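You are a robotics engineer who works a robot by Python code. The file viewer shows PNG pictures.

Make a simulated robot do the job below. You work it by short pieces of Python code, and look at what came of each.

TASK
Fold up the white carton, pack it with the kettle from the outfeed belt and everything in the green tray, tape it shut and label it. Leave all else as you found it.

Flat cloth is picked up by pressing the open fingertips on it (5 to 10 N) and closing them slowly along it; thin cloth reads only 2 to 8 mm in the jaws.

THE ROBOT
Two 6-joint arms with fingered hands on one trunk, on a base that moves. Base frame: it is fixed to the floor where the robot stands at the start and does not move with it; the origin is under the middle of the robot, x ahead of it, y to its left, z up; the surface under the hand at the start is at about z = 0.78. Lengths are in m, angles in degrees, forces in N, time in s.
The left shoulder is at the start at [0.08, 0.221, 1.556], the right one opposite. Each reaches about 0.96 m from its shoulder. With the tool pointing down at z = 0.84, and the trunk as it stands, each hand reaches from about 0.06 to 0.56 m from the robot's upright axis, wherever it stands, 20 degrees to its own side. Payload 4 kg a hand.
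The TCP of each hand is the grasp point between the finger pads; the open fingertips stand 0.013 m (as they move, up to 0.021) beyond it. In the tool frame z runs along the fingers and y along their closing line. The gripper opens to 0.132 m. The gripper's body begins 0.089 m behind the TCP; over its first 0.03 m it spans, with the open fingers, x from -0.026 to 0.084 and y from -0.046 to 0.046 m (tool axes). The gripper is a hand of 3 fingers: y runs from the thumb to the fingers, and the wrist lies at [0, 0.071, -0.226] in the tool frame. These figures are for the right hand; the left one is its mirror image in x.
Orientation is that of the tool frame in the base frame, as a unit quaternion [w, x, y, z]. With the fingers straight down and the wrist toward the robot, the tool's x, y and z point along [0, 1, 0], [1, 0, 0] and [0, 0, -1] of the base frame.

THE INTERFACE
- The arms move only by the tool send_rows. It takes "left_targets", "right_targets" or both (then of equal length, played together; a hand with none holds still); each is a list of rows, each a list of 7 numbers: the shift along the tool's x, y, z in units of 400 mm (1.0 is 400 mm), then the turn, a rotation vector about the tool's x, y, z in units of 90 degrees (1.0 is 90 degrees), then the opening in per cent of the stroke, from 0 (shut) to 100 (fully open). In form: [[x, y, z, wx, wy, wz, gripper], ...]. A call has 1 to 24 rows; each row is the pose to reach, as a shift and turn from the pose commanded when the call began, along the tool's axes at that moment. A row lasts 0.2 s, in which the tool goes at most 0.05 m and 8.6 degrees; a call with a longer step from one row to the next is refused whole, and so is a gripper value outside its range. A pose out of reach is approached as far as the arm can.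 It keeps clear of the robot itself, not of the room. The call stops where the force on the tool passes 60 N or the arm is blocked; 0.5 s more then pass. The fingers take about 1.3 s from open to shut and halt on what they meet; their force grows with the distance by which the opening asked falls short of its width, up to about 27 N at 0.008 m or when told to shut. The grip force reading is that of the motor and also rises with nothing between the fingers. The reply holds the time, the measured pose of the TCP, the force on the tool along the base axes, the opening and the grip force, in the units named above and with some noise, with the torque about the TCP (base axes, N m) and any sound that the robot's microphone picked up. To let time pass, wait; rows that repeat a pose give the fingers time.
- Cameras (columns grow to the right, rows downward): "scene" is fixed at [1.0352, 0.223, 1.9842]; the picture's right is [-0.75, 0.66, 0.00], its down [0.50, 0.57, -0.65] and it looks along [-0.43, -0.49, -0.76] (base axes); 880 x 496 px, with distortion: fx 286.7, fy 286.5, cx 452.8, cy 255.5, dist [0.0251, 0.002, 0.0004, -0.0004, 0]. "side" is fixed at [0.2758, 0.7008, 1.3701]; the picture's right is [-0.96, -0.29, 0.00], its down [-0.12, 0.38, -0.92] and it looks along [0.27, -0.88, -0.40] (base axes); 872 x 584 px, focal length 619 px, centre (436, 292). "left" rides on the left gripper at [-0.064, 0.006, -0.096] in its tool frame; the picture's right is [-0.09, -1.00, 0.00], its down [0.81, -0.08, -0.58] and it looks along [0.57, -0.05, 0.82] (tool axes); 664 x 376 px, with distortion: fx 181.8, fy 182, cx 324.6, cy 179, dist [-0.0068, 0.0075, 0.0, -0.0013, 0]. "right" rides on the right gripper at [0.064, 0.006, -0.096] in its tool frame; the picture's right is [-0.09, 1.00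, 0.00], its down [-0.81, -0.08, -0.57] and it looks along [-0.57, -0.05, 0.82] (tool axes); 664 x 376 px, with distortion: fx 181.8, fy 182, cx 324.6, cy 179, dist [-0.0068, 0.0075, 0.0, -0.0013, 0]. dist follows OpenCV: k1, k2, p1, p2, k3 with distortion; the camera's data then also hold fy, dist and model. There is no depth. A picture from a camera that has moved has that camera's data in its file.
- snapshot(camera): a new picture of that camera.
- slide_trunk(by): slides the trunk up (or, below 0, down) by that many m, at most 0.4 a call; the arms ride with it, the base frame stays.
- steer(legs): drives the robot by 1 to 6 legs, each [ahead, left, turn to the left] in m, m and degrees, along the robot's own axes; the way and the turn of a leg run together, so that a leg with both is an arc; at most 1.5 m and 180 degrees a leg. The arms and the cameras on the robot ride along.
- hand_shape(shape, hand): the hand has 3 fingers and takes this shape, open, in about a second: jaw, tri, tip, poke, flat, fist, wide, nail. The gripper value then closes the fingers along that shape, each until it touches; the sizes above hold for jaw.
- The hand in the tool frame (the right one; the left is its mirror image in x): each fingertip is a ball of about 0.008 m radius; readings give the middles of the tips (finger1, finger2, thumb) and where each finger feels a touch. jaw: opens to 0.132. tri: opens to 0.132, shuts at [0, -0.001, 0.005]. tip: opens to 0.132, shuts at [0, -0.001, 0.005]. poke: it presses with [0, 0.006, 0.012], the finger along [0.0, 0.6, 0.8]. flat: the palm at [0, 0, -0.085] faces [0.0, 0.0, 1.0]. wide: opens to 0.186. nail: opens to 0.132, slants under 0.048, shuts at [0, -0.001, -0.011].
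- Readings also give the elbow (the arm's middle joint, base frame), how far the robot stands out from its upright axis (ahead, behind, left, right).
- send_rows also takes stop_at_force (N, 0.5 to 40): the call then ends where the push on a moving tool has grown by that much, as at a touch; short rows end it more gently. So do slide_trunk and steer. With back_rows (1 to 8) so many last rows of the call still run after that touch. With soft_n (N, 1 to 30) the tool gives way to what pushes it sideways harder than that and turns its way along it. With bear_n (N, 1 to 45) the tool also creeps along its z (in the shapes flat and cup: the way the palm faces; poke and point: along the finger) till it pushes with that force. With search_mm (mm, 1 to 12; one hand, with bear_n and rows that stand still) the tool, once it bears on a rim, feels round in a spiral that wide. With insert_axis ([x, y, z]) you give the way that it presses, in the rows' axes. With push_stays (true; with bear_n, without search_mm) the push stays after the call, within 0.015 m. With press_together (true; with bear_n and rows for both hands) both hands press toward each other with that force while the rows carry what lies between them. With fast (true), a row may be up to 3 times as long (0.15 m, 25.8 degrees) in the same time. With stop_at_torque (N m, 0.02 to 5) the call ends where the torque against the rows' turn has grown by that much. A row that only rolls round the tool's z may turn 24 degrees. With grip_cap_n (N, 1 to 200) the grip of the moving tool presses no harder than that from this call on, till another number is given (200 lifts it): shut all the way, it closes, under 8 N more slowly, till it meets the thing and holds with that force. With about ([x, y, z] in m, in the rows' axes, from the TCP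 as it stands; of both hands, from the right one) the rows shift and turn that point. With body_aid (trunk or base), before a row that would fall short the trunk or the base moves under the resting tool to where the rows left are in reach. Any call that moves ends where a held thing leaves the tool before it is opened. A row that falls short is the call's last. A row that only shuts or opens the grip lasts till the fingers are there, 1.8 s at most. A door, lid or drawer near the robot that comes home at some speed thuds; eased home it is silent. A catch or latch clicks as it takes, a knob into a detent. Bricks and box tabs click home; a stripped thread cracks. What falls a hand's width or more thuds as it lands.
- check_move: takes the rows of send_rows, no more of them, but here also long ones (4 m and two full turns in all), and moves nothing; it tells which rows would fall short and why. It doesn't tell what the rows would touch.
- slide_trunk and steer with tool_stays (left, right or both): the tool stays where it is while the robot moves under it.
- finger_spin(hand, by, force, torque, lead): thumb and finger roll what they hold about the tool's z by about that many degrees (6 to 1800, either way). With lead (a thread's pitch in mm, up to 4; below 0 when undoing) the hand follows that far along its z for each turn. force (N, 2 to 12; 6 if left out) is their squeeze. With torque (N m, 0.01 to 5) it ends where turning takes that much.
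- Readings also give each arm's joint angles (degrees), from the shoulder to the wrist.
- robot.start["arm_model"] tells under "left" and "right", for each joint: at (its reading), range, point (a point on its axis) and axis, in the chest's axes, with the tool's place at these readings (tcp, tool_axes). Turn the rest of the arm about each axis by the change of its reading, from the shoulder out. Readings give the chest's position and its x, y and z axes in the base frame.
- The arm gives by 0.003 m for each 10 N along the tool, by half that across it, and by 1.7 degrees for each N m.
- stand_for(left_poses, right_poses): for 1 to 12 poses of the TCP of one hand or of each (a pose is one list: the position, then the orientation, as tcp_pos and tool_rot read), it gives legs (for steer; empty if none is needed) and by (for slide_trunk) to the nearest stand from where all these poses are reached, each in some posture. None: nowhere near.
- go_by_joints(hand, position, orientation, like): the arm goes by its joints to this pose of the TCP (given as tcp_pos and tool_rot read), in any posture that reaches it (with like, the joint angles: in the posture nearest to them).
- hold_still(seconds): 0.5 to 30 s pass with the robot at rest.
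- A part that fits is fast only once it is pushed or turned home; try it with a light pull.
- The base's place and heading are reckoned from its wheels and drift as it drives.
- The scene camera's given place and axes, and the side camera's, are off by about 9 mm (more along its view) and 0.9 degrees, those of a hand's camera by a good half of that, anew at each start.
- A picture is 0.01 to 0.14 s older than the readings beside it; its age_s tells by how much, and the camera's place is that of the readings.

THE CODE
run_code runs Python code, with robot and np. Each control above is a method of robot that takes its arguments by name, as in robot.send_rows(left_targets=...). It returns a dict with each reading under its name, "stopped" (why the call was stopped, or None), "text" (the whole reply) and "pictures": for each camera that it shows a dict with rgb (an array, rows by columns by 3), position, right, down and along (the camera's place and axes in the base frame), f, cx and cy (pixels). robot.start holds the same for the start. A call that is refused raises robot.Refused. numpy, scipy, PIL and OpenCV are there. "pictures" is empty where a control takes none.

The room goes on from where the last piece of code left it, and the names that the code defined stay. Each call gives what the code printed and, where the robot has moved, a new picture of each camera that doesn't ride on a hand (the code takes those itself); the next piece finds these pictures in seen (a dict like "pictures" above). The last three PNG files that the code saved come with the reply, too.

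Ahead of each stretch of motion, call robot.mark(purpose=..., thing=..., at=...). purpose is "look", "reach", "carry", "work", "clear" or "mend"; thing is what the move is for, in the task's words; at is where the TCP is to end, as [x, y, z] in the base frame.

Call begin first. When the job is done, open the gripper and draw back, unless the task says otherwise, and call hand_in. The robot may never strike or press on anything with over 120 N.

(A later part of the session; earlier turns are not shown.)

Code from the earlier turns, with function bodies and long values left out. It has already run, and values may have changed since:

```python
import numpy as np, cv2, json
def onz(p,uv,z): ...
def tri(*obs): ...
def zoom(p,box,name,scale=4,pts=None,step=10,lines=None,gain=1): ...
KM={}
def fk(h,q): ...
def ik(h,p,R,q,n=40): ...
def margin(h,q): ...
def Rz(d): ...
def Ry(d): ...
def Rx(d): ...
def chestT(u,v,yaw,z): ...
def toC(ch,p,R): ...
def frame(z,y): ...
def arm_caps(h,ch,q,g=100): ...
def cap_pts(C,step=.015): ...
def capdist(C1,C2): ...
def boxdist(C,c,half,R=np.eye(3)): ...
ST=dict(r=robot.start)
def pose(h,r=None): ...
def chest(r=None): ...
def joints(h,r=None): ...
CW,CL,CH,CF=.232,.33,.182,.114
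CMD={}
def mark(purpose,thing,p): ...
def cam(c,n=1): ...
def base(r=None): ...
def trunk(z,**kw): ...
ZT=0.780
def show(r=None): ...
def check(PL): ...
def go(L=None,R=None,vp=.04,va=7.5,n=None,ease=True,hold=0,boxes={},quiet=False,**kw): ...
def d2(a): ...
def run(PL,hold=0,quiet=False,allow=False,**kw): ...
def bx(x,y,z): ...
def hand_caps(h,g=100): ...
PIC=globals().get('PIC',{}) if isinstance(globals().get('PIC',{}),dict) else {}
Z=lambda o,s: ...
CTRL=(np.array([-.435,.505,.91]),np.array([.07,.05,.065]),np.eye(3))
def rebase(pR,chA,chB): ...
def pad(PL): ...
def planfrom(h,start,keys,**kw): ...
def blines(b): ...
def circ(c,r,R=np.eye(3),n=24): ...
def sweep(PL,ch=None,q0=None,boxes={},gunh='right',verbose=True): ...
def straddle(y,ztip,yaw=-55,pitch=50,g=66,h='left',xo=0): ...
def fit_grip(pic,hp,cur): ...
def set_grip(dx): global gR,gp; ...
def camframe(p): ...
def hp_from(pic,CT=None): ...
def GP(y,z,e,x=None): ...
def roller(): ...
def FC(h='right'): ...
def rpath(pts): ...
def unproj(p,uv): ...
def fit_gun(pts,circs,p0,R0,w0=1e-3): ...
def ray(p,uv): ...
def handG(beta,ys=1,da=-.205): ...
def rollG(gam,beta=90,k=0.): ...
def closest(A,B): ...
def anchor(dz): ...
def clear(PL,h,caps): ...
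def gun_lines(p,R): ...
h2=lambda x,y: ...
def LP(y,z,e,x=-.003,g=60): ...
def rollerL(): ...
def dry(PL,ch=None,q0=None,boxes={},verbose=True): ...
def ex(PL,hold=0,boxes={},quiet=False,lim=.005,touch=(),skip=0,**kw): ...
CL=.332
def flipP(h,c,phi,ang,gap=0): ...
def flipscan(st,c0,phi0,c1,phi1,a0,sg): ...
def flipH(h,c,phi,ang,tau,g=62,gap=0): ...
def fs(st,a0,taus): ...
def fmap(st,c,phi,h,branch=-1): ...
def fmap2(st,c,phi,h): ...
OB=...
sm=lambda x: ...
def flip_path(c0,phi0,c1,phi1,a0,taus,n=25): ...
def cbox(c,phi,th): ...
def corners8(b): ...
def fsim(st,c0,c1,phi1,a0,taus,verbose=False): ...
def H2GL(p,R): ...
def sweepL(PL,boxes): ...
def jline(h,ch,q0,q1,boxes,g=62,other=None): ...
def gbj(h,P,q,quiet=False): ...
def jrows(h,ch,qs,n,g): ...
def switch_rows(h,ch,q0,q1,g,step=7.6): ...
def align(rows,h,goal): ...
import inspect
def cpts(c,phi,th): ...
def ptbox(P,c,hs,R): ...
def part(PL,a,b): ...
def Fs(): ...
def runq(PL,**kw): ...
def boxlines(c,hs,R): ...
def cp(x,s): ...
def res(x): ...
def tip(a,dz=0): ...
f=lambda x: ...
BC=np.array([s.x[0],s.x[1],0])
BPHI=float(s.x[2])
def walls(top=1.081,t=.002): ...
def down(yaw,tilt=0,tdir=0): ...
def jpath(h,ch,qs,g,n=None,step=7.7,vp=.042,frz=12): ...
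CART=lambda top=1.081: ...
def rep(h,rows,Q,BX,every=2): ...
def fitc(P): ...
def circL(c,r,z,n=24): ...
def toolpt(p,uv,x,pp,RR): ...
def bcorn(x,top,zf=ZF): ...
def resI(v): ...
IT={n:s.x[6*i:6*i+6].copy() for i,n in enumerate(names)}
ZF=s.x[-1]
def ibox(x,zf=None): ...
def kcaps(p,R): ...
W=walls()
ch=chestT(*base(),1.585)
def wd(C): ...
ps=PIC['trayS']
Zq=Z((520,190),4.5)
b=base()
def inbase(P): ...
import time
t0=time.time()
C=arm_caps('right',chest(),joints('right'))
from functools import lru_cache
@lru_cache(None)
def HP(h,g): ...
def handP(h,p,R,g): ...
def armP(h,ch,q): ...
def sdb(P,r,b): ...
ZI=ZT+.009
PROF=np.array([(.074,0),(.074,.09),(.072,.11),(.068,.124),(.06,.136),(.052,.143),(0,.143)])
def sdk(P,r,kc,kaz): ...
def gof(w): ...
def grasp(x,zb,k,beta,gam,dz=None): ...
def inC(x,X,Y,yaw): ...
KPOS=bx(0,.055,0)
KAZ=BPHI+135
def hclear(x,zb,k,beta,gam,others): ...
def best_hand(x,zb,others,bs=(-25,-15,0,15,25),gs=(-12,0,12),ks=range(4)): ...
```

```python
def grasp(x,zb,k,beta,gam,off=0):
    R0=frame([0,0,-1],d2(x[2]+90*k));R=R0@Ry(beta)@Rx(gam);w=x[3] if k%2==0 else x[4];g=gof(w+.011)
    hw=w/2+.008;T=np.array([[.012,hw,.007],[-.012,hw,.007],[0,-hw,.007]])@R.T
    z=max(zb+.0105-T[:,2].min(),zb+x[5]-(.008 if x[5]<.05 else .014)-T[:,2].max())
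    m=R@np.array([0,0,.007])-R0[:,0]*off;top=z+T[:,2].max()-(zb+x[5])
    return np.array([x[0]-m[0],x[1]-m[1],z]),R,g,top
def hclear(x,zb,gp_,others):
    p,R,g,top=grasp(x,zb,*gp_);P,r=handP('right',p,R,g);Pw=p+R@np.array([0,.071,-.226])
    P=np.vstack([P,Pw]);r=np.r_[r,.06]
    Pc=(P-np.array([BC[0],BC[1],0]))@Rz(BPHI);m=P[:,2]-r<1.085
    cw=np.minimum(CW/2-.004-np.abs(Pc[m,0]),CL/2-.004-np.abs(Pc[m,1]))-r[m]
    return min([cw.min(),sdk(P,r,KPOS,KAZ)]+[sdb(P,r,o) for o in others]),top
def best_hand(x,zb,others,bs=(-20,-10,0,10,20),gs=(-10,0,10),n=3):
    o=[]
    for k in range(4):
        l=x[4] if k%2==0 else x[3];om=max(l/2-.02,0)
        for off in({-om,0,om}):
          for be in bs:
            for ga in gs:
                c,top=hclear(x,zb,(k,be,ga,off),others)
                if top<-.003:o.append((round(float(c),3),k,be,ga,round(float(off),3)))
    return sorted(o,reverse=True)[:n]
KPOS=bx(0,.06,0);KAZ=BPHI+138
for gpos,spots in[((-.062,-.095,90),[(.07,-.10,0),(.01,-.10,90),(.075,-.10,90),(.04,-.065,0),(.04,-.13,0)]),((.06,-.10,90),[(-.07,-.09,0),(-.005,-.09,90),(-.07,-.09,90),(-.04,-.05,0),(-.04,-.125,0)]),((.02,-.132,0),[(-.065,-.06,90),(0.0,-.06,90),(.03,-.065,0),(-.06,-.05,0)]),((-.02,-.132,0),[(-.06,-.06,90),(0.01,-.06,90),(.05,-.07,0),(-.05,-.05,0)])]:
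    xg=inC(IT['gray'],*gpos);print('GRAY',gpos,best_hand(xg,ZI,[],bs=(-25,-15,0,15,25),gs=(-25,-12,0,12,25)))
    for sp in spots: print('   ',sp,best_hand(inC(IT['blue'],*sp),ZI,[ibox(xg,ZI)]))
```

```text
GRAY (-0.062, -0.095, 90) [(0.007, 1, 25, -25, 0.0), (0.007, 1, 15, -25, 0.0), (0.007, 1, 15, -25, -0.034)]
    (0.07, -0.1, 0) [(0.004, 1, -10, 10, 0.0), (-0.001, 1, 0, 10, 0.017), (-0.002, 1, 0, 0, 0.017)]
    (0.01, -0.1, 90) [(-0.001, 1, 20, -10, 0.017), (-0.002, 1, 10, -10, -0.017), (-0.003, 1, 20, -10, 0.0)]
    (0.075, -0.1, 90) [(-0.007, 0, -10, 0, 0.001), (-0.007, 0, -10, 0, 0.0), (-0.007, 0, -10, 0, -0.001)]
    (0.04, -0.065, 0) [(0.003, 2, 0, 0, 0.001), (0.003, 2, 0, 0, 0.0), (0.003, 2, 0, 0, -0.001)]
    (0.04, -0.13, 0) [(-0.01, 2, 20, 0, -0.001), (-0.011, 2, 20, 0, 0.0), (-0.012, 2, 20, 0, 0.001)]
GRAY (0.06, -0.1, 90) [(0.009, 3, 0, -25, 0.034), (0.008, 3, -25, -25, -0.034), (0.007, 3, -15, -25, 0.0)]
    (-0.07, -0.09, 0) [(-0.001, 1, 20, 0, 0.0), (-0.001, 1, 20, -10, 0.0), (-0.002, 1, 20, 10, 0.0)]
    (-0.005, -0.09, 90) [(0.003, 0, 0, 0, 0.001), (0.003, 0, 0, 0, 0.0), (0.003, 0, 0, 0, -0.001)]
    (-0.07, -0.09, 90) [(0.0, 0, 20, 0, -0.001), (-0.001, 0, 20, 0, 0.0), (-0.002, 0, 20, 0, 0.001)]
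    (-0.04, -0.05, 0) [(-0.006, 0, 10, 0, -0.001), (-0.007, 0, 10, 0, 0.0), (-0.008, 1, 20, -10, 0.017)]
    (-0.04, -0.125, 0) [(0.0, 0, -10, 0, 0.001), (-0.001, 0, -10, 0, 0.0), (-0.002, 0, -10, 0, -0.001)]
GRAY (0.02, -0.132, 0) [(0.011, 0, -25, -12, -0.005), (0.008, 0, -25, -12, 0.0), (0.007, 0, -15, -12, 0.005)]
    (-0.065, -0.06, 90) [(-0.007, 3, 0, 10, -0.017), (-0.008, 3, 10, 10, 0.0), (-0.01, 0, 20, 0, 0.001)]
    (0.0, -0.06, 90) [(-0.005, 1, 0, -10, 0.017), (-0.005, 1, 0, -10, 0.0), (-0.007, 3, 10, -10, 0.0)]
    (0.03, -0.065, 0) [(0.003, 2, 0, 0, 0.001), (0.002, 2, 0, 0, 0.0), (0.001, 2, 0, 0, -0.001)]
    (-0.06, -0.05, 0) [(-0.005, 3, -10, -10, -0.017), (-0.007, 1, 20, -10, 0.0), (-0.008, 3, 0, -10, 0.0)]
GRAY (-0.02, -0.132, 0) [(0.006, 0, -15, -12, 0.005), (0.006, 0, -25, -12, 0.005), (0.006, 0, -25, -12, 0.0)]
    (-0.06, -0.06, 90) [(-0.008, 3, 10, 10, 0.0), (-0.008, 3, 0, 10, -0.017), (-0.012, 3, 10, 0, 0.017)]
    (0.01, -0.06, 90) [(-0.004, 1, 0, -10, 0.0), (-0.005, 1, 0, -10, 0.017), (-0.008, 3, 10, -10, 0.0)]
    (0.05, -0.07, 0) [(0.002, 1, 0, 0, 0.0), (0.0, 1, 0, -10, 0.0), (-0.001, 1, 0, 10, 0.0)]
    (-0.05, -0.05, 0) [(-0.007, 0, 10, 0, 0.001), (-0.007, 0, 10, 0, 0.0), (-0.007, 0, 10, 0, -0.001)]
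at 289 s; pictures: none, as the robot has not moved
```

```python
chH=chestT(*base(),1.585);pK=CMD['left'][0]+[0,0,1.585-chest()[0][2]];RK=CMD['left'][1]
keys=[(np.array([-.15,.785,1.0]),down(287),55),(np.array([.02,.70,1.13]),down(270),55),(np.array([.16,.52,1.205]),down(243),55),(np.array([.205,.32,1.222]),down(218),55),(bx(0,.04,1.222),down(208),55)]
rowsK=planfrom('left',(pK,RK,55),keys,vp=.035,va=6,ease=True)
keys2=[(bx(0,.035,1.17),down(218),55),(bx(0,.042,1.11),down(232),55),(bx(0,.05,1.04),down(240),55),(bx(0,.052,.93),down(242),55)]
rowsK2=planfrom('left',rowsK[-1],keys2,vp=.025,va=5,ease=True)
q=joints('left')
for i,(p,R,g) in enumerate(rowsK+rowsK2):
    q,e=ik('left',*toC(chH,p,R),q)
    if i%2==0 or i>len(rowsK): print(i,p.round(3),round(e,4),np.degrees(q).round(0),'arm',wd(arm_caps('left',chH,q,105)),'ket',wd(kcaps(p,R)),round(boxdist(kcaps(p,R),*OB['board']),3),round(boxdist(kcaps(p,R),*CTRL),3))
```

```text
0 [-0.19   0.794  0.928] 0.0 [  95.   -1.   87.  -19.  -51. -149.] arm ('wl', 0.281) ket ('wn', 0.549) 0.589 0.219
2 [-0.159  0.787  0.983] 0.0 [  91.   -2.   98.  -20.  -61. -149.] arm ('wl', 0.276) ket ('wn', 0.529) 0.568 0.233
4 [-0.113  0.767  1.028] 0.0 [  84.   -3.  107.  -20.  -69. -149.] arm ('wn', 0.271) ket ('wn', 0.492) 0.529 0.252
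6 [-0.062  0.741  1.067] 0.0 [  75.   -3.  114.  -21.  -76. -148.] arm ('wn', 0.269) ket ('wn', 0.45) 0.488 0.281
8 [-0.011  0.716  1.106] 0.0 [  67.   -2.  119.  -23.  -84. -148.] arm ('wl', 0.266) ket ('wl', 0.412) 0.454 0.318
10 [0.036 0.68  1.138] 0.0 [  58.   -0.  123.  -24.  -90. -148.] arm ('wl', 0.26) ket ('wn', 0.368) 0.419 0.352
12 [0.076 0.628 1.16 ] 0.0 [  48.   -0.  127.  -25.  -94. -148.] arm ('wl', 0.256) ket ('wn', 0.313) 0.387 0.381
14 [0.116 0.577 1.181] 0.0 [  38.    1.  129.  -27.  -99. -148.] arm ('wn', 0.247) ket ('wl', 0.259) 0.366 0.419
16 [0.156 0.525 1.203] 0.0 [  28.    5.  129.  -28. -103. -149.] arm ('wn', 0.229) ket ('wl', 0.202) 0.347 0.463
18 [0.174 0.459 1.21 ] 0.0 [  18.    5.  131.  -29. -105. -148.] arm ('wl', 0.186) ket ('wl', 0.133) 0.335 0.481
20 [0.189 0.392 1.216] 0.0 [   8.    6.  131.  -31. -106. -147.] arm ('wl', 0.149) ket ('wl', 0.075) 0.325 0.501
22 [0.204 0.325 1.222] 0.0 [  -2.    9.  128.  -31. -107. -147.] arm ('wl', 0.13) ket ('wl', 0.035) 0.315 0.529
24 [0.207 0.256 1.222] 0.0 [ -12.   11.  125.  -34. -108. -143.] arm ('wl', 0.128) ket ('wl', 0.021) 0.313 0.553
26 [0.209 0.187 1.222] 0.0 [ -20.   15.  120.  -37. -109. -138.] arm ('wl', 0.128) ket ('wl', 0.025) 0.311 0.58
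28 [0.211 0.123 1.222] 0.0 [ -27.   19.  113.  -38. -109. -135.] arm ('wn', 0.133) ket ('wl', 0.046) 0.309 0.609
30 [0.212 0.107 1.211] 0.0001 [ -29.   20.  110.  -39. -108. -131.] arm ('wn', 0.123) ket ('wn', 0.044) 0.303 0.615
31 [0.212 0.105 1.191] 0.0 [ -29.   19.  107.  -40. -108. -126.] arm ('wn', 0.105) ket ('wf', 0.037) 0.293 0.611
32 [0.212 0.103 1.167] 0.0 [ -30.   18.  104.  -41. -108. -120.] arm ('wn', 0.085) ket ('wf', 0.036) 0.281 0.608
33 [0.212 0.105 1.147] 0.0 [ -30.   17.  101.  -42. -108. -114.] arm ('wn', 0.07) ket ('wf', 0.036) 0.27 0.605
34 [0.212 0.108 1.126] 0.0 [ -29.   17.   98.  -42. -108. -109.] arm ('wn', 0.059) ket ('wn', 0.035) 0.259 0.591
35 [0.212 0.11  1.105] 0.0 [ -29.   17.   95.  -42. -108. -103.] arm ('wl', 0.049) ket ('wn', 0.035) 0.248 0.579
36 [0.212 0.113 1.081] 0.0 [ -29.   16.   92.  -42. -107.  -99.] arm ('wl', 0.042) ket ('wl', 0.023) 0.236 0.569
37 [0.212 0.116 1.057] 0.0 [ -29.   16.   89.  -41. -105.  -94.] arm ('wl', 0.037) ket ('wl', 0.011) 0.223 0.56
38 [0.213 0.118 1.033] 0.0 [ -28.   15.   85.  -41. -103.  -90.] arm ('wl', 0.034) ket ('wl', 0.011) 0.211 0.553
39 [0.213 0.118 1.009] 0.0 [ -28.   15.   81.  -40. -101.  -87.] arm ('wl', 0.033) ket ('wl', 0.011) 0.199 0.549
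40 [0.213 0.119 0.985] 0.0 [-28.  16.  77. -40. -98. -84.] arm ('wn', 0.031) ket ('wl', 0.011) 0.186 0.546
41 [0.213 0.119 0.961] 0.0 [-28.  16.  72. -39. -95. -81.] arm ('wn', 0.026) ket ('wl', 0.011) 0.175 0.544
42 [0.213 0.119 0.941] 0.0 [-28.  17.  68. -39. -92. -79.] arm ('wn', 0.026) ket ('wl', 0.011) 0.167 0.544
43 [0.213 0.12  0.93 ] 0.0 [-28.  17.  65. -39. -91. -77.] arm ('wn', 0.026) ket ('wl', 0.011) 0.164 0.543
at 289 s; pictures: none, as the robot has not moved
```

```python
mark('carry','kettle',bx(0,.058,.903))
r=trunk(1.583)
assert r['left_grip_width']>.127
rowsK=planfrom('left',(*CMD['left'],55),keys,vp=.035,va=6,ease=True);PLk={'left':rowsK}
dry(PLk,boxes=dict(cart=CART()));t=check(PLk);assert t.startswith('every row'),t
r=run(part(PLk,0,7),quiet=True);print(r['left_grip_width'],r['left_force'],r['left_touch']);assert r['left_grip_width']>.126
r=run(part(PLk,7,len(rowsK)))
def klines(p,R):
    psi=np.degrees(np.arctan2(R[1,1],R[0,1]));sp=d2(psi-111.5);Zv=np.array([0,0,1.])
    return circL(p,.05,p[2]+.027)+circL(p,.074,p[2]-.02)+circL(p,.072,p[2]-.116)+[(p+sp*.075-Zv*.02,p+sp*.125+Zv*.032),(p-sp*.07,p-sp*.125-Zv*.01),(p-sp*.125-Zv*.01,p-sp*.125-Zv*.08)]
ls=klines(*pose('left'))+boxlines(*CART())
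PIC['ket6']=p=cam('left',2);zoom(p,(0,0,664,376),'a.png',1.5,step=0,lines=ls)
p=cam('side',2);zoom(p,(250,0,600,320),'b.png',2.8,step=0,lines=ls)
p=cam('scene',2);zoom(p,(430,220,600,380),'c.png',5,step=0,lines=ls)
```

```text
left [-0.2    0.795  0.913] z [-0.    0.01 -1.  ] y [ 0.33 -0.95 -0.01] F [ 0.2  0.4 -4.8]  T [ 0.02 -0.    0.01] w 0.1307 gf 27.0 q [  97.   -0.   86.  -18.  -48. -150.]
right [ 0.211 -0.384  1.228] z [ 0.  0. -1.] y [-0.17  0.99  0.  ] F [0.4 0.6 0.2]  T [ 0.02 -0.01 -0.01] w 0.0922 gf 0.0 q [  17.   31.   96.  -31.  -99. -139.]
t 291.4 ['left_touch: [[-0.0109, 0.0692, 0.0032], [0.0092, 0.0698, 0.003], [-0.001, -0.0693, -0.0038]]']
chest [-0.31   0.151  1.581]
left n 30 err 0.0000 margin [ 11.  62.  14. 125.   5.  22.] min|j6| 51 step 5 end [ -29.   21.  112.  -39. -109. -134.]
  arms 0.234@29 {'table_l': (0.312, 0), 'cart_l': (0.128, 29)}
0.1307 [1.0, 0.1, -4.3] [[-0.0106, 0.0689, 0.0041], [0.0085, 0.0696, 0.0046], [-0.0009, -0.069, -0.0025]]
left [0.213 0.11  1.224] z [ 0. -0. -1.] y [-0.88 -0.47 -0.  ] F [-0.3 -0.  -3.7]  T [-0.   -0.04 -0.02] w 0.1295 gf 27.2 q [ -29.   20.  114.  -39. -110. -135.]
right [ 0.211 -0.386  1.228] z [ 0.  0. -1.] y [-0.17  0.99  0.  ] F [-0.3 -0.  -0.2]  T [-0.03 -0.01 -0.01] w 0.0922 gf 0.1 q [  17.   31.   96.  -31.  -99. -139.]
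t 299.2 ['left_touch: [[-0.011, 0.0698, 0.0055], [0.0091, 0.0697, 0.005], [-0.001, -0.0688, -0.0027]]']
at 299 s; pictures: scene, side, a.png, b.png, c.png
```

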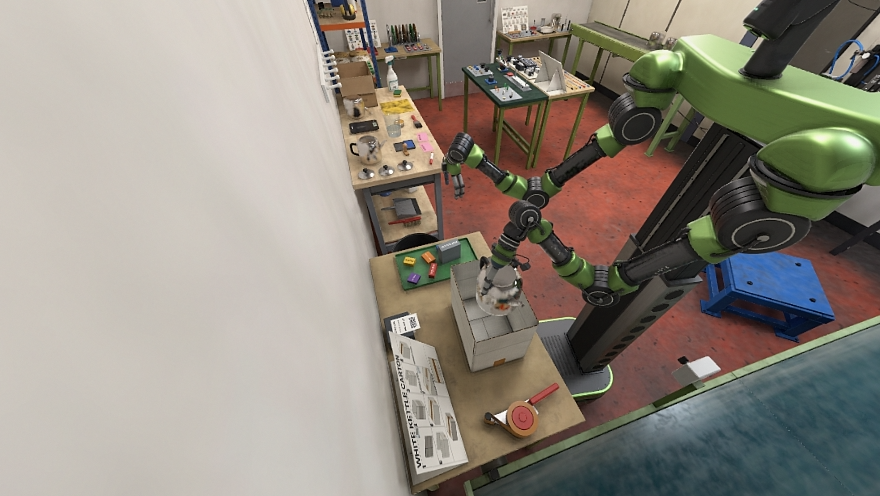

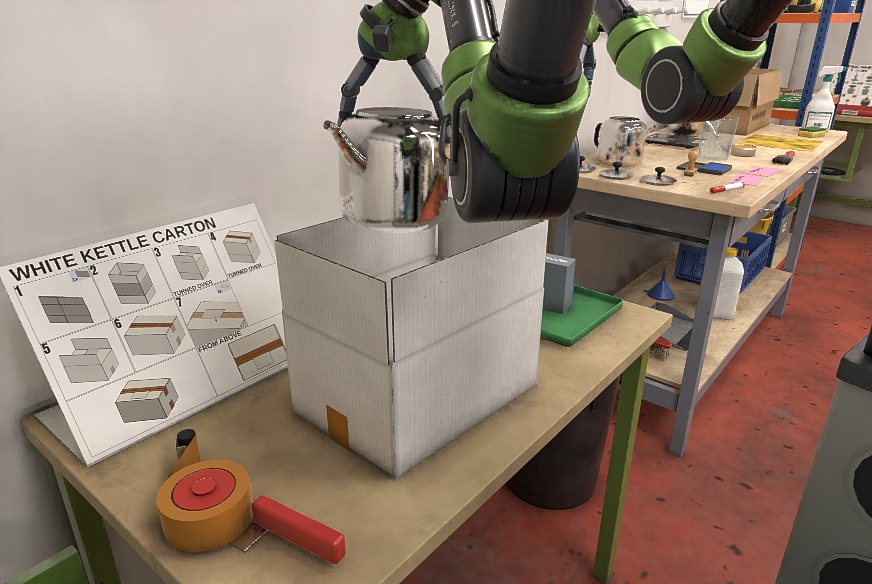

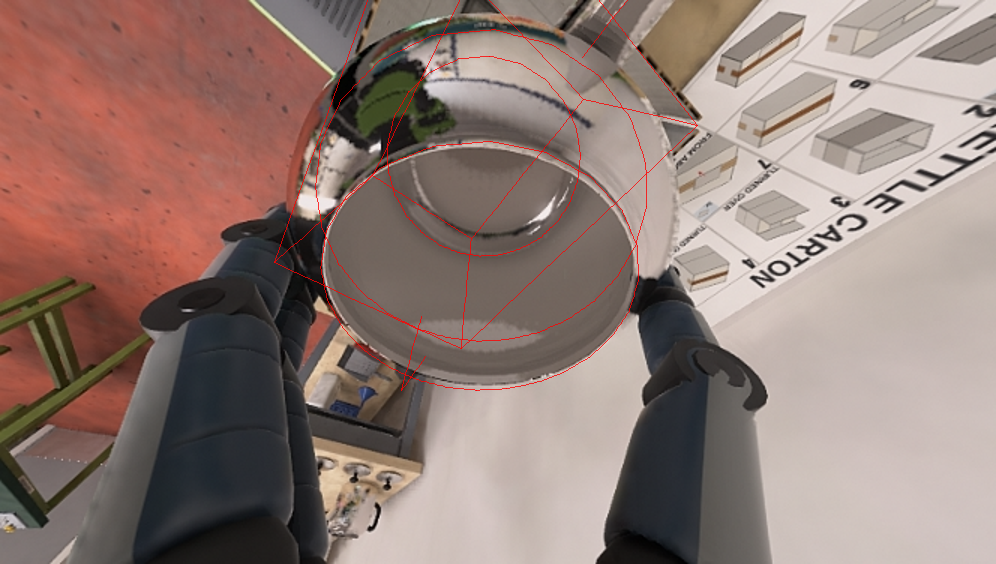

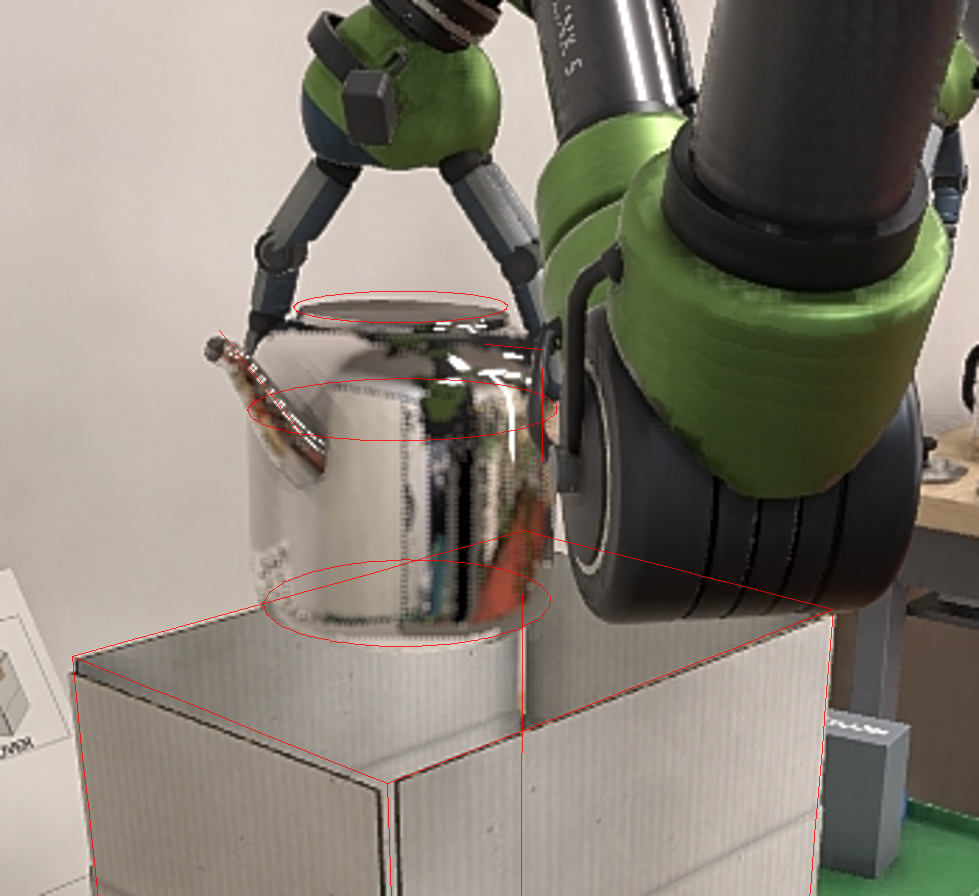

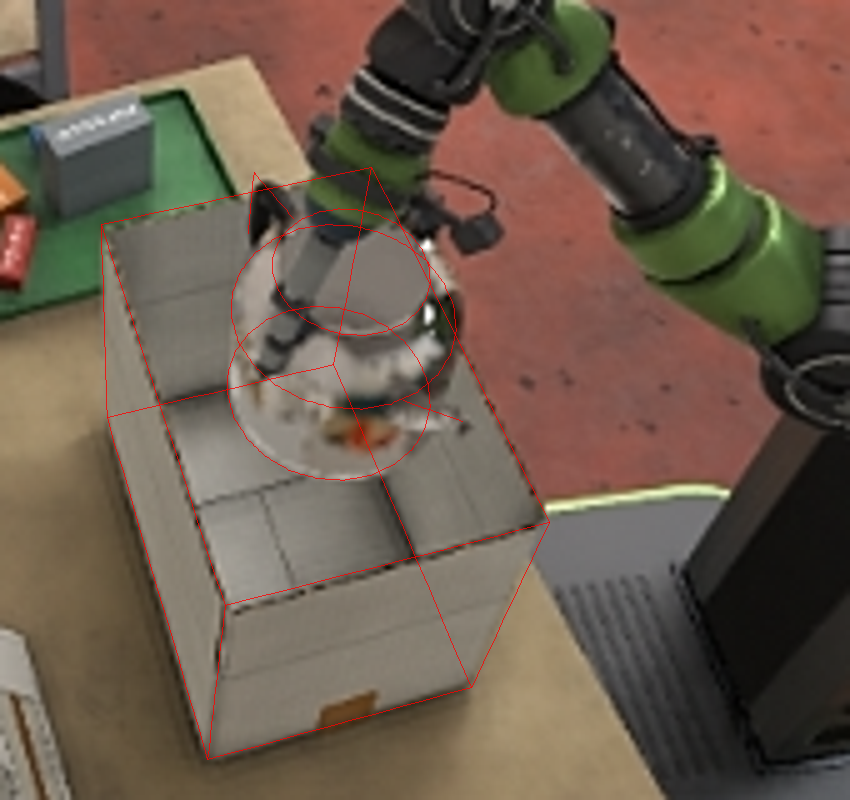

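```python
pS=cam('scene',2);pD=cam('side',2);pL,RL=pose('left')
tipK,e=tri((pD,(325.6,124.8)),(pS,(523.2,305.6)));d=tipK-pL;print('spout',d.round(3),np.hypot(*d[:2]).round(3),np.degrees(np.arctan2(d[1],d[0])).round(1),e)
hk=onz(pS,(481,258),pL[2]-.012)-pL;print('handle',hk.round(3),np.hypot(*hk[:2]).round(3))
assert np.hypot(*d[:2])<.136
rowsK2=planfrom('left',(*CMD['left'],55),keys2,vp=.025,va=5,ease=True)
r=ex({'left':rowsK2},boxes=W,quiet=True);show(r)
ls=klines(*pose('left'))+boxlines(*CART())
PIC['ket7']=p=cam('left',2);zoom(p,(0,0,664,376),'a.png',1.5,step=0,lines=ls)
p=cam('scene',2);zoom(p,(430,220,600,380),'c.png',5,step=0,lines=ls)
```

```text
spout [-0.016  0.129  0.025] 0.13 97.3 [0.0014, 0.0014]
handle [ 0.018 -0.108 -0.012] 0.109
left [0.214 0.122 0.931] z [ 0. -0. -1.] y [-0.47 -0.88  0.  ] F [ 0.1  0.5 -4.2]  T [ 0.04  0.03 -0.02] w 0.1295 gf 27.3 q [-28.  16.  69. -39. -92. -78.]
right [ 0.211 -0.386  1.228] z [ 0.  0. -1.] y [-0.17  0.99  0.  ] F [1.4 0.  0.4]  T [-0.02 -0.03  0.03] w 0.0922 gf 0.0 q [  17.   31.   96.  -31.  -99. -139.]
t 302.7 ['left_touch: [[-0.0107, 0.0691, 0.0047], [0.0088, 0.0685, 0.0042], [-0.0008, -0.068, -0.0031]]']
at 303 s; pictures: scene, side, a.png, c.png
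```

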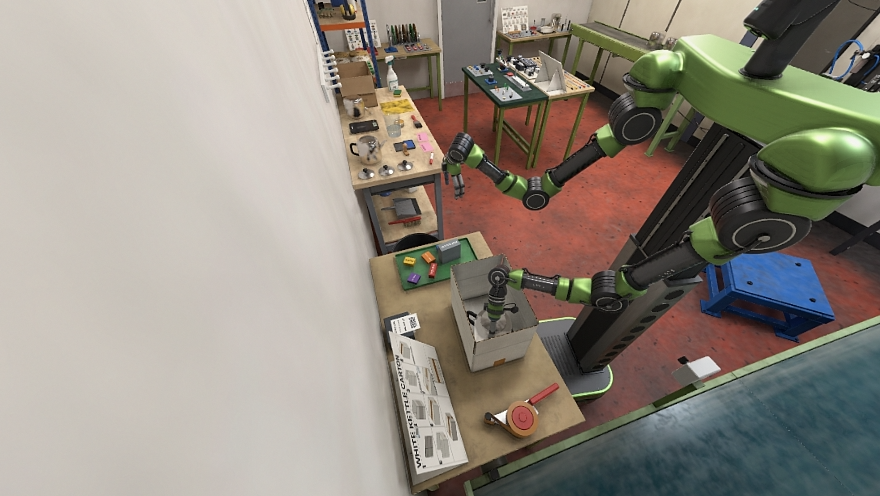

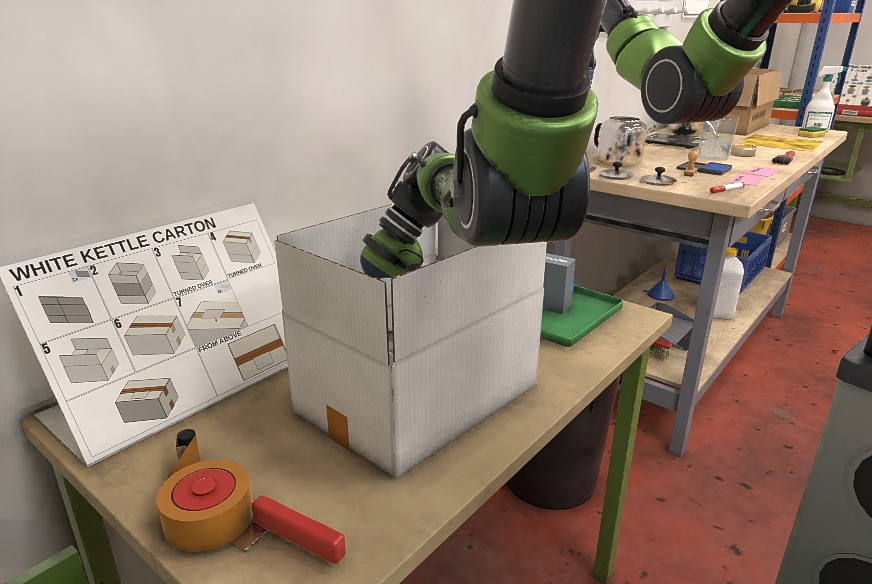

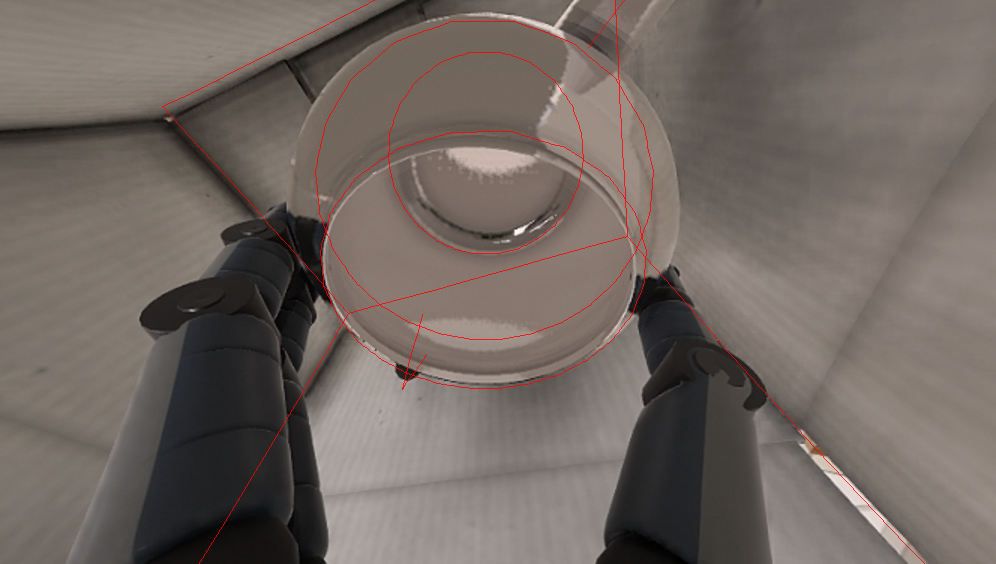

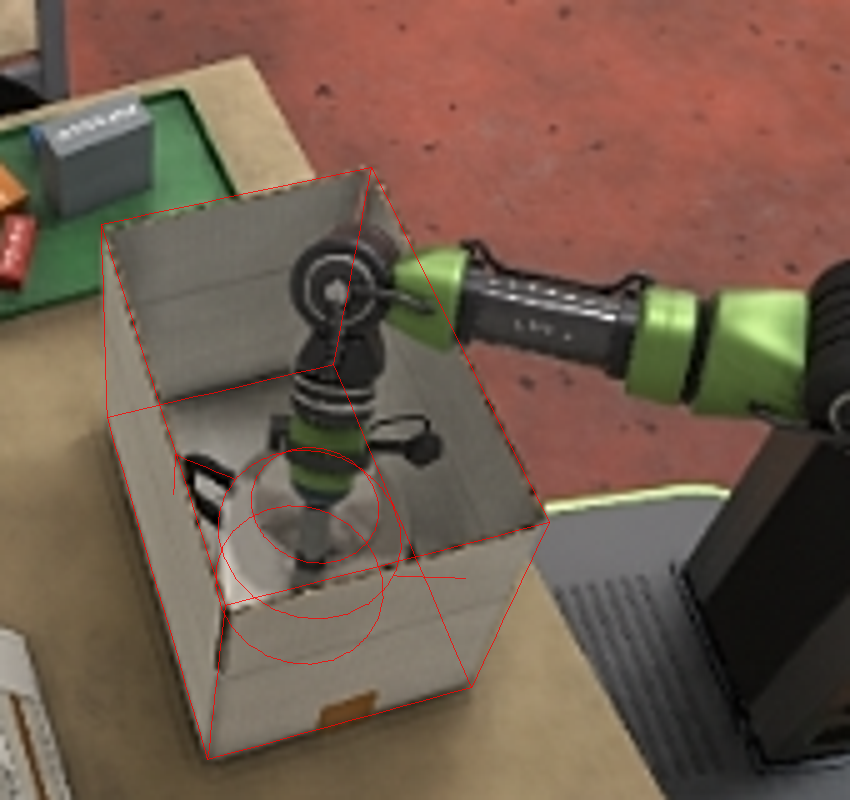

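```python
pk=bx(.006,.065,.915);Rk=down(248)
r=go(L=[(pk,Rk,55)],vp=.012,va=3,boxes=W,quiet=True);print(Fs())
r=go(L=[(pk+[0,0,-.022],Rk,55)],vp=.004,ease=False,boxes=W,quiet=True,stop_at_force=4.5)
show(r)
```

```text
{'left': [0.1, -0.1, -4.7], 'right': [0.3, -0.2, 0.6]}
STOPPED: stopped in row 3 (left hand): the force on the tool changed by as much as was asked; the commanded pose now lies on the row's line, as far along as the tool got
left [0.222 0.135 0.916] z [ 0.01  0.   -1.  ] y [-0.38 -0.93 -0.  ] F [-0.4 -0.1 -0.7]  T [-0.03  0.02 -0.05] w 0.1295 gf 27.3 q [-26.  17.  64. -39. -92. -73.]
right [ 0.212 -0.386  1.228] z [ 0.  0. -1.] y [-0.17  0.99  0.  ] F [-0.3  0.3  0.2]  T [-0.    0.06 -0.01] w 0.0922 gf 0.0 q [  17.   31.   96.  -31.  -99. -139.]
t 305.0 ['left_touch: [[-0.0108, 0.0687, 0.0056], [0.0088, 0.0684, 0.0045], [-0.0008, -0.0682, -0.0043]]']
STOPPED: stopped in row 3 (left hand): the force on the tool changed by as much as was asked; the commanded pose now lies on the row's line, as far along as the tool got
left [0.222 0.135 0.916] z [ 0.01  0.   -1.  ] y [-0.38 -0.93 -0.  ] F [-0.4 -0.1 -0.7]  T [-0.03  0.02 -0.05] w 0.1295 gf 27.3 q [-26.  17.  64. -39. -92. -73.]
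right [ 0.212 -0.386  1.228] z [ 0.  0. -1.] y [-0.17  0.99  0.  ] F [-0.3  0.3  0.2]  T [-0.    0.06 -0.01] w 0.0922 gf 0.0 q [  17.   31.   96.  -31.  -99. -139.]
t 305.0 ['left_touch: [[-0.0108, 0.0687, 0.0056], [0.0088, 0.0684, 0.0045], [-0.0008, -0.0682, -0.0043]]']
at 305 s; pictures: scene, side
```

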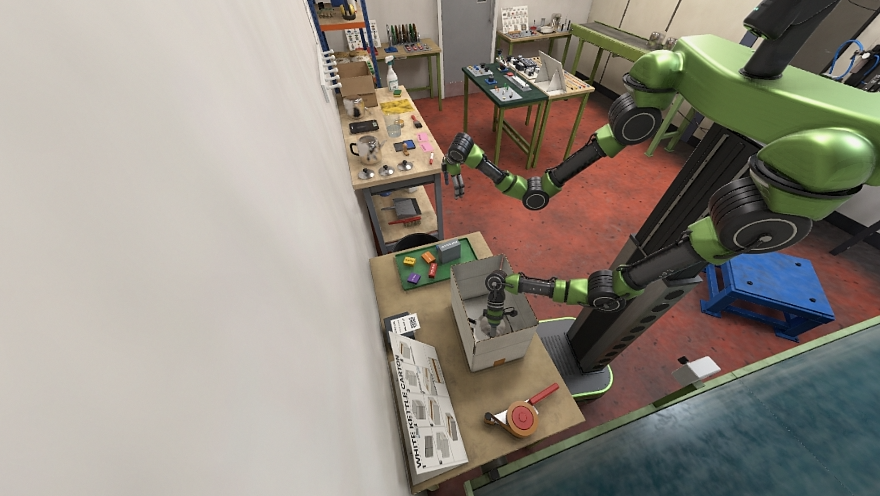

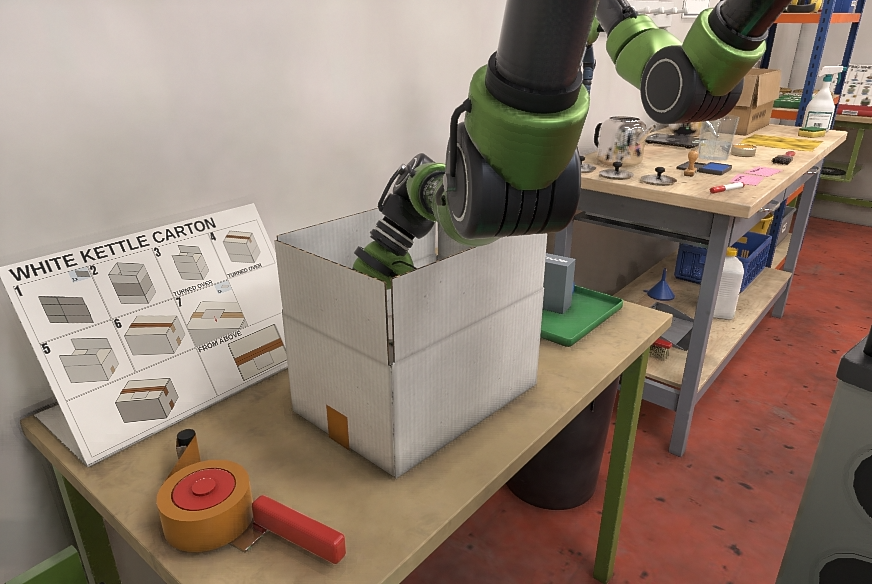

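```python
ZI=.791;KPOS=np.array([.222,.135,0]);KAZ=137.5
def armclr(ch,p,R,q0=(0,20,60,0,-70,-60),obs=None):
    q,e=ik('right',*toC(ch,p,R),np.radians(q0))
    if e>1e-3: return -1,q
    P,r=armP('right',ch,q);return min(sdb(P,r,w) for w in (obs or W).values()),q
tg=[]
for name,X,Y,k,be,ga,off in[('yellow',-.035,-.108,1,0,0,0),('orange',.05,-.108,1,0,0,0)]:
    x=inC(IT[name],X,Y,0);p,R,g,top=grasp(x,ZI,k,be,ga,off);tg.append((p,R));print(name,p.round(3),hclear(x,ZI,(k,be,ga,off),[]))
out=[]
for su in np.arange(-.25,.06,.05):
    row=[]
    for sv in np.arange(-.45,.0,.05):
        ch=chestT(su-.074,sv+.221,0,1.585);c=[armclr(ch,*t)[0] for t in tg];row.append('%4d/%4d'%tuple(np.clip(np.array(c)*1000,-99,99)))
    print('%.2f'%su,*row)
```

```text
yellow [ 0.168 -0.038  0.813] (np.float64(-0.01299999999999998), np.float64(-0.008000000000000007))
orange [ 0.253 -0.043  0.808] (np.float64(-0.010899999999999983), np.float64(-0.005791504579427231))
-0.25  -99/ -99  -99/ -99  -99/ -99  -99/ -99  -99/ -99  -99/ -99  -28/ -99  -36/ -99  -40/ -99
-0.20  -99/ -99  -99/ -99  -99/ -99  -99/ -99  -16/ -99  -32/ -99  -39/ -99  -40/ -99  -42/   2
-0.15  -99/ -99  -99/ -99  -99/ -99  -13/ -99  -28/ -99  -36/   1  -43/   2  -41/   2  -43/  -4
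-0.10  -99/ -99  -99/ -99    0/ -99  -20/ -99  -31/   0  -38/   1  -40/   0  -43/  -8  -41/ -13
-0.05  -99/ -99  -99/ -99   -8/ -99  -19/   0  -29/  -5  -34/  -5  -40/  -5  -43/ -12  -40/ -17
-0.00  -99/ -99    2/ -99  -18/   0  -24/ -12  -27/ -17  -28/ -15  -33/  -8  -37/ -10  -42/ -15
0.05  -99/ -99  -10/ -99  -24/ -13  -29/ -22  -29/ -24  -28/ -22  -23/ -15  -28/  -4  -35/ -10
at 305 s; pictures: none, as the robot has not moved
```

```python
from scipy.optimize import minimize
RIM=[(np.array([.308,-.2415,.79]),np.array([.208,.003,.011]),np.eye(3)),(np.array([.308,-.4745,.79]),np.array([.208,.003,.011]),np.eye(3)),(np.array([.514,-.358,.79]),np.array([.003,.119,.011]),np.eye(3)),(np.array([.103,-.358,.79]),np.array([.003,.119,.011]),np.eye(3))]
def ikR(ch,p,R,q0=None):
    if q0 is None:
        sh=ch[0]+ch[1]@np.array([.074,-.221,0]);wv=p+R@np.array([0,.071,-.226])-sh;az=np.degrees(np.arctan2(wv[1],wv[0]));yw=np.degrees(np.arctan2(R[1,1],R[0,1]));cy=np.degrees(np.arctan2(ch[1][1,0],ch[1][0,0]))
        rel=(yw-az+180)%360-180;q0=np.radians([cy-az,15,65,-20*np.sin(np.radians(rel)),-70,-rel])
    return ik('right',*toC(ch,p,R),q0,n=25)
def amarg(q): 
    m=margin('right',q);return min(m[[0,1,3,4,5]].min(),np.degrees(q[2])-16,-np.degrees(q[4])-12)
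def place_eval(ch,x,zb,gp_,others,full=False):
    p,R,g,top=grasp(x,zb,*gp_);hc,_=hclear(x,zb,gp_,others);q,e=ikR(ch,p,R)
    if e>1e-3: return dict(h=hc,a=-.02-e,m=-5,top=top,q=q)
    P,r=armP('right',ch,q);return dict(h=hc,a=min(sdb(P,r,w) for w in W.values()),m=amarg(q),top=top,q=q)
def pick_eval(ch,x,gp_,others):
    p,R,g,top=grasp(x,ZF,*gp_);P,r=handP('right',p,R,g);hc=min(sdb(P,r,o) for o in RIM+others+[CART()]);q,e=ikR(ch,p,R)
    return dict(h=hc,m=amarg(q) if e<1e-3 else -5-e*500,q=q,top=top)
def chS(su,sv,z,yaw=0): return chestT(*(np.array([su,sv,0])-Rz(yaw)@np.array([.074,-.221,0]))[:2],yaw,z)
t0=time.time()
for nm,X,Y,yw,gp_ in[('red',-.035,-.10,90,(3,0,0,0)),('red',-.045,-.10,90,(3,0,-5,0)),('orange',.035,-.095,0,(1,0,0,0)),('orange',.03,-.102,0,(1,0,-8,0))]:
    x=inC(IT[nm],X,Y,yw);p,R,g,top=grasp(x,ZI,*gp_);print(nm,gp_,'y',R[:,1].round(2),'z',R[:,2].round(2),p.round(3),'hand',round(hclear(x,ZI,gp_,[])[0],3))
    for su in np.arange(-.2,.01,.05):
        print('  %.2f'%su,*['%4d'%np.clip(place_eval(chS(su,sv,1.585),x,ZI,gp_,[])['a']*1000,-99,99) for sv in np.arange(-.35,.06,.05)])
print(time.time()-t0)
```

```text
red (3, 0, 0, 0) y [ 1.   -0.06  0.  ] z [ 0.  0. -1.] [ 0.168 -0.03   0.816] hand 0.002
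  -0.20  -52  -43  -31   -8   -5   -1   -4   -4   -1
  -0.15  -38  -19  -24  -22  -15  -13  -16  -16  -14
  -0.10  -29  -34  -34  -31  -23  -19  -20  -21  -19
  -0.05  -40  -39  -41  -37  -28  -20  -21  -22  -21
  -0.00  -44  -44  -42  -40  -32  -18  -19  -19  -19
red (3, 0, -5, 0) y [ 0.99 -0.06  0.09] z [ 0.09 -0.01 -1.  ] [ 0.158 -0.029  0.814] hand 0.001
  -0.20  -41  -26  -17  -17  -19  -22  -24  -25  -23
  -0.15  -16  -28  -30  -27  -26  -28  -29  -30  -28
  -0.10  -36  -37  -37  -33  -28  -30  -31  -31  -30
  -0.05  -41  -43  -41  -37  -30  -29  -30  -30  -30
  -0.00  -40  -43  -44  -41  -33  -26  -27  -27  -27
orange (1, 0, 0, 0) y [0.06 1.   0.  ] z [ 0.  0. -1.] [ 0.238 -0.029  0.808] hand 0.002
  -0.20  -78  -64  -51  -40  -32   17    4   -1   -3
  -0.15  -62  -47  -35   15    3   -7  -13  -16  -17
  -0.10  -49  -41   15    4   -7  -15  -21  -23  -23
  -0.05  -32   10    0   -1  -10  -17  -22  -25  -25
  -0.00   12   -7  -11  -11   -8  -15  -19  -23  -23
orange (1, 0, -8, 0) y [0.06 0.99 0.14] z [ 0.01  0.14 -0.99] [ 0.233 -0.037  0.813] hand -0.012
  -0.20  -59  -46  -33   21    7   -1   -6   -8   -7
  -0.15  -42  -27    2    1   -7  -13  -17  -18  -18
  -0.10  -23   -8  -12  -11  -13  -17  -21  -22  -22
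  -0.05  -14  -20  -22  -19  -14  -18  -21  -23  -23
  -0.00  -25  -28  -28  -25  -17  -16  -18  -20  -20
0.654510498046875
at 305 s; pictures: none, as the robot has not moved
```

```python
def kfor(x,yy): return int(round(((yy-x[2])%360)/90))%4
order=[('orange',19),('purple',141),('yellow',147),('red',152),('black',30)]
def evalall(sh,X,Y,psi,zt=1.585,verbose=False):
    ch=chS(*sh,zt);zb=ZI;res_=[];left=list(IT)
    for nm,yy in order:
        x=IT[nm];k=kfor(x,yy);left.remove(nm);gp_=(k,0,0,0)
        pe=pick_eval(ch,x,gp_,[ibox(IT[n]) for n in left])
        xs=np.array([*bx(X,Y,0)[:2],psi-90*k,*x[3:6]]);pl=place_eval(ch,xs,zb,gp_,[]);zb+=x[5]
        res_.append((pe['m'],pl['m'],pl['h'],pl['a']))
        if verbose: print(nm,k,'pick h %.3f m %.0f'%(pe['h'],pe['m']),np.degrees(pe['q']).round(0),'place h %.3f a %.3f m %.0f'%(pl['h'],pl['a'],pl['m']),np.degrees(pl['q']).round(0))
    return np.array(res_)
out=[]
for psi,X,Y in[(86,.035,-.092),(86,.025,-.092),(100,.04,-.092),(100,.05,-.09),(115,.05,-.09),(70,.02,-.088),(55,.0,-.08)]:
    for sh in[(-.02,-.33),(-.02,-.31),(-.04,-.31),(-.04,-.29),(0,-.33),(0,-.35),(-.06,-.29),(-.02,-.35)]:
        E=evalall(sh,X,Y,psi);out.append((round(min(E[:,2].min(),E[:,3].min()),3),psi,X,Y,sh,E[:,0].min().round(0),E[:,1].min().round(0),E[:,2].min().round(3),E[:,3].round(3)))
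for o in sorted([o for o in out if o[5]>-1 and o[6]>-1],key=lambda o:-o[0])[:14]: print(o)
evalall((-.02,-.33),.035,-.092,86,verbose=True)
```

```text
(np.float64(0.006), 100, 0.05, -0.09, (-0.02, -0.33), np.float64(8.0), np.float64(8.0), np.float64(0.006), array([0.013, 0.009, 0.011, 0.018, 0.032]))
(np.float64(0.006), 100, 0.05, -0.09, (0, -0.35), np.float64(8.0), np.float64(5.0), np.float64(0.006), array([0.016, 0.01 , 0.011, 0.018, 0.032]))
(np.float64(0.005), 100, 0.04, -0.092, (0, -0.35), np.float64(8.0), np.float64(6.0), np.float64(0.005), array([0.008, 0.005, 0.007, 0.016, 0.031]))
(np.float64(0.005), 115, 0.05, -0.09, (-0.02, -0.35), np.float64(8.0), np.float64(8.0), np.float64(0.01), array([0.009, 0.005, 0.007, 0.015, 0.03 ]))
(np.float64(0.004), 86, 0.035, -0.092, (-0.02, -0.33), np.float64(8.0), np.float64(2.0), np.float64(0.004), array([0.014, 0.01 , 0.011, 0.016, 0.031]))
(np.float64(0.004), 86, 0.035, -0.092, (-0.02, -0.31), np.float64(9.0), np.float64(2.0), np.float64(0.004), array([0.004, 0.004, 0.008, 0.016, 0.03 ]))
(np.float64(0.004), 86, 0.035, -0.092, (0, -0.33), np.float64(8.0), np.float64(1.0), np.float64(0.004), array([0.005, 0.004, 0.007, 0.015, 0.03 ]))
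(np.float64(0.004), 86, 0.035, -0.092, (0, -0.35), np.float64(8.0), np.float64(2.0), np.float64(0.004), array([0.013, 0.01 , 0.011, 0.016, 0.03 ]))
(np.float64(0.004), 86, 0.025, -0.092, (-0.02, -0.33), np.float64(8.0), np.float64(2.0), np.float64(0.004), array([0.009, 0.007, 0.009, 0.017, 0.031]))
(np.float64(0.004), 86, 0.025, -0.092, (0, -0.35), np.float64(8.0), np.float64(1.0), np.float64(0.004), array([0.012, 0.007, 0.009, 0.017, 0.031]))
(np.float64(0.004), 100, 0.04, -0.092, (-0.02, -0.33), np.float64(8.0), np.float64(7.0), np.float64(0.005), array([0.006, 0.004, 0.007, 0.016, 0.03 ]))
(np.float64(0.004), 100, 0.05, -0.09, (-0.02, -0.31), np.float64(9.0), np.float64(8.0), np.float64(0.006), array([0.004, 0.004, 0.007, 0.016, 0.03 ]))
(np.float64(0.003), 100, 0.05, -0.09, (0, -0.33), np.float64(8.0), np.float64(6.0), np.float64(0.006), array([0.004, 0.003, 0.006, 0.015, 0.03 ]))
(np.float64(0.001), 86, 0.025, -0.092, (-0.02, -0.31), np.float64(9.0), np.float64(1.0), np.float64(0.004), array([0.001, 0.002, 0.006, 0.015, 0.029]))
orange 3 pick h 0.012 m 18 [  6.  22.  34. -16. -93. -21.] place h 0.005 a 0.014 m 9 [-55.  27.  25. -19. -89. -24.]
purple 1 pick h 0.005 m 23 [-11.  19.  39. -49. -41. -97.] place h 0.005 a 0.010 m 20 [-55.  23.  37. -19. -95. -27.]
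yellow 2 pick h 0.016 m 18 [   5.   14.   46.  -37.  -30. -125.] place h 0.004 a 0.011 m 15 [ -55.   20.   45.  -19. -100.  -28.]
red 1 pick h 0.010 m 28 [ -11.   -4.   70.  -39.  -40. -117.] place h 0.008 a 0.016 m 9 [ -55.   17.   55.  -20. -106.  -31.]
black 0 pick h 0.002 m 8 [ -18.   -5.   72.   -8. -107.  -12.] place h 0.008 a 0.031 m 2 [ -55.   14.   64.  -21. -113.  -33.]
at 305 s; pictures: none, as the robot has not moved
```

```python
ST2=(-.094,-.109,0.);ch2=chestT(*ST2,chest()[0][2]);ch=chest()
for P_,yy,tl in[((.335,-.385,.97),55,12),((.335,-.385,.96),50,10),((.33,-.38,.99),60,15),((.33,-.38,.96),70,5)]:
    q,e=ikR(ch2,np.array(P_),down(yy,tl,0));print(P_,yy,tl,np.degrees(q).round(0),round(e,4))
preO=(np.array([.335,-.385,.965]),down(55,12,0));gRp=rebase(preO,ch2,ch);print(gRp[0])
pL,RL=CMD['left']
kL=[(pL+[0,0,.06],down(246),84),(bx(.003,.055,1.04),down(238),84),(bx(0,.055,1.11),down(228),80),(np.array([.19,.27,1.17]),down(222),75),(np.array([.12,.50,1.19]),down(245),70),(np.array([.02,.66,1.19]),down(268),66)]
rL=planfrom('left',(pL,RL,84),kL,vp=.042,va=7,ease=True)
rL=[(pL+[0,0,-.001],RL,84)]*2+rL
rR,Q=jpath('right',ch,[joints('right'),ikR(ch,*gRp)[0]],[70,gof(.062)],n=len(rL)-2);rR=[(*CMD['right'],70)]*2+align(rR,'right',gRp)
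PL=pad({'left':rL,'right':rR});dry(PL,boxes=dict(W,gray=ibox(IT['gray']),board=OB['board'],ctrl=CTRL))
# clearance while driving
qLe,qRe=ST['Q']['left'][-1],ST['Q']['right'][-1]
for t in np.linspace(0,1,6):
    bb=np.array(base())+(np.array(ST2)-np.array(base()))*t;c=chestT(*bb,ch[0][2])
    print(bb.round(2),[{k:round(boxdist(arm_caps(h,c,q,70),*bx_),3) for k,bx_ in dict(cart=CART(),gray=ibox(IT['gray']),board=OB['board']).items()} for h,q in(('left',qLe),('right',qRe))])
```

```text
(0.335, -0.385, 0.97) 55 12 [  -0.   -5.  101.  -33. -106.  -58.] 0.0
(0.335, -0.385, 0.96) 50 10 [   0.   -4.   97.  -31. -109.  -54.] 0.0
(0.33, -0.38, 0.99) 60 15 [  -2.   -9.  107.  -35. -104.  -60.] 0.0
(0.33, -0.38, 0.96) 70 5 [  -3.   -4.   98.  -38. -103.  -71.] 0.0
[ 0.066 -0.197  0.963]
left n 23 err 0.0001 margin [ 49.  63.   9. 122.   9.  20.] min|j6| 91 step 9 end [  58.    1.  133.  -25. -100. -152.]
right n 23 err 0.0001 margin [ 91.  61.  46. 131.   9.  33.] min|j6| 99 step 5 end [  -0.   -5.  100.  -33. -106.  -57.]
  arms 0.201@6 {'table_l': (0.122, 0), 'table_r': (0.166, 22), 'wn_l': (0.031, 0), 'wn_r': (0.051, 22), 'wf_l': (0.05, 2), 'wf_r': (0.151, 13), 'wl_l': (0.024, 0), 'wl_r': (0.33, 22), 'wr_l': (0.112, 0), 'wr_r': (0.051, 22), 'gray_l': (0.407, 0), 'gray_r': (0.151, 16), 'board_l': (0.229, 0), 'board_r': (0.445, 17), 'ctrl_l': (0.239, 19), 'ctrl_r': (0.515, 22)}
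[ -0.31   0.15 -10.04] [{'cart': 0.257, 'gray': 0.8, 'board': 0.569}, {'cart': 0.045, 'gray': 0.196, 'board': 0.449}]
[-0.27  0.1  -8.03] [{'cart': 0.21, 'gray': 0.747, 'board': 0.539}, {'cart': 0.077, 'gray': 0.131, 'board': 0.432}]
[-0.22  0.05 -6.02] [{'cart': 0.169, 'gray': 0.695, 'board': 0.513}, {'cart': 0.1, 'gray': 0.075, 'board': 0.422}]
[-0.18 -0.01 -4.02] [{'cart': 0.136, 'gray': 0.643, 'board': 0.489}, {'cart': 0.126, 'gray': 0.052, 'board': 0.42}]
[-0.14 -0.06 -2.01] [{'cart': 0.108, 'gray': 0.593, 'board': 0.467}, {'cart': 0.154, 'gray': 0.052, 'board': 0.426}]
[-0.09 -0.11  0.  ] [{'cart': 0.085, 'gray': 0.544, 'board': 0.445}, {'cart': 0.186, 'gray': 0.067, 'board': 0.439}]
at 305 s; pictures: none, as the robot has not moved
```

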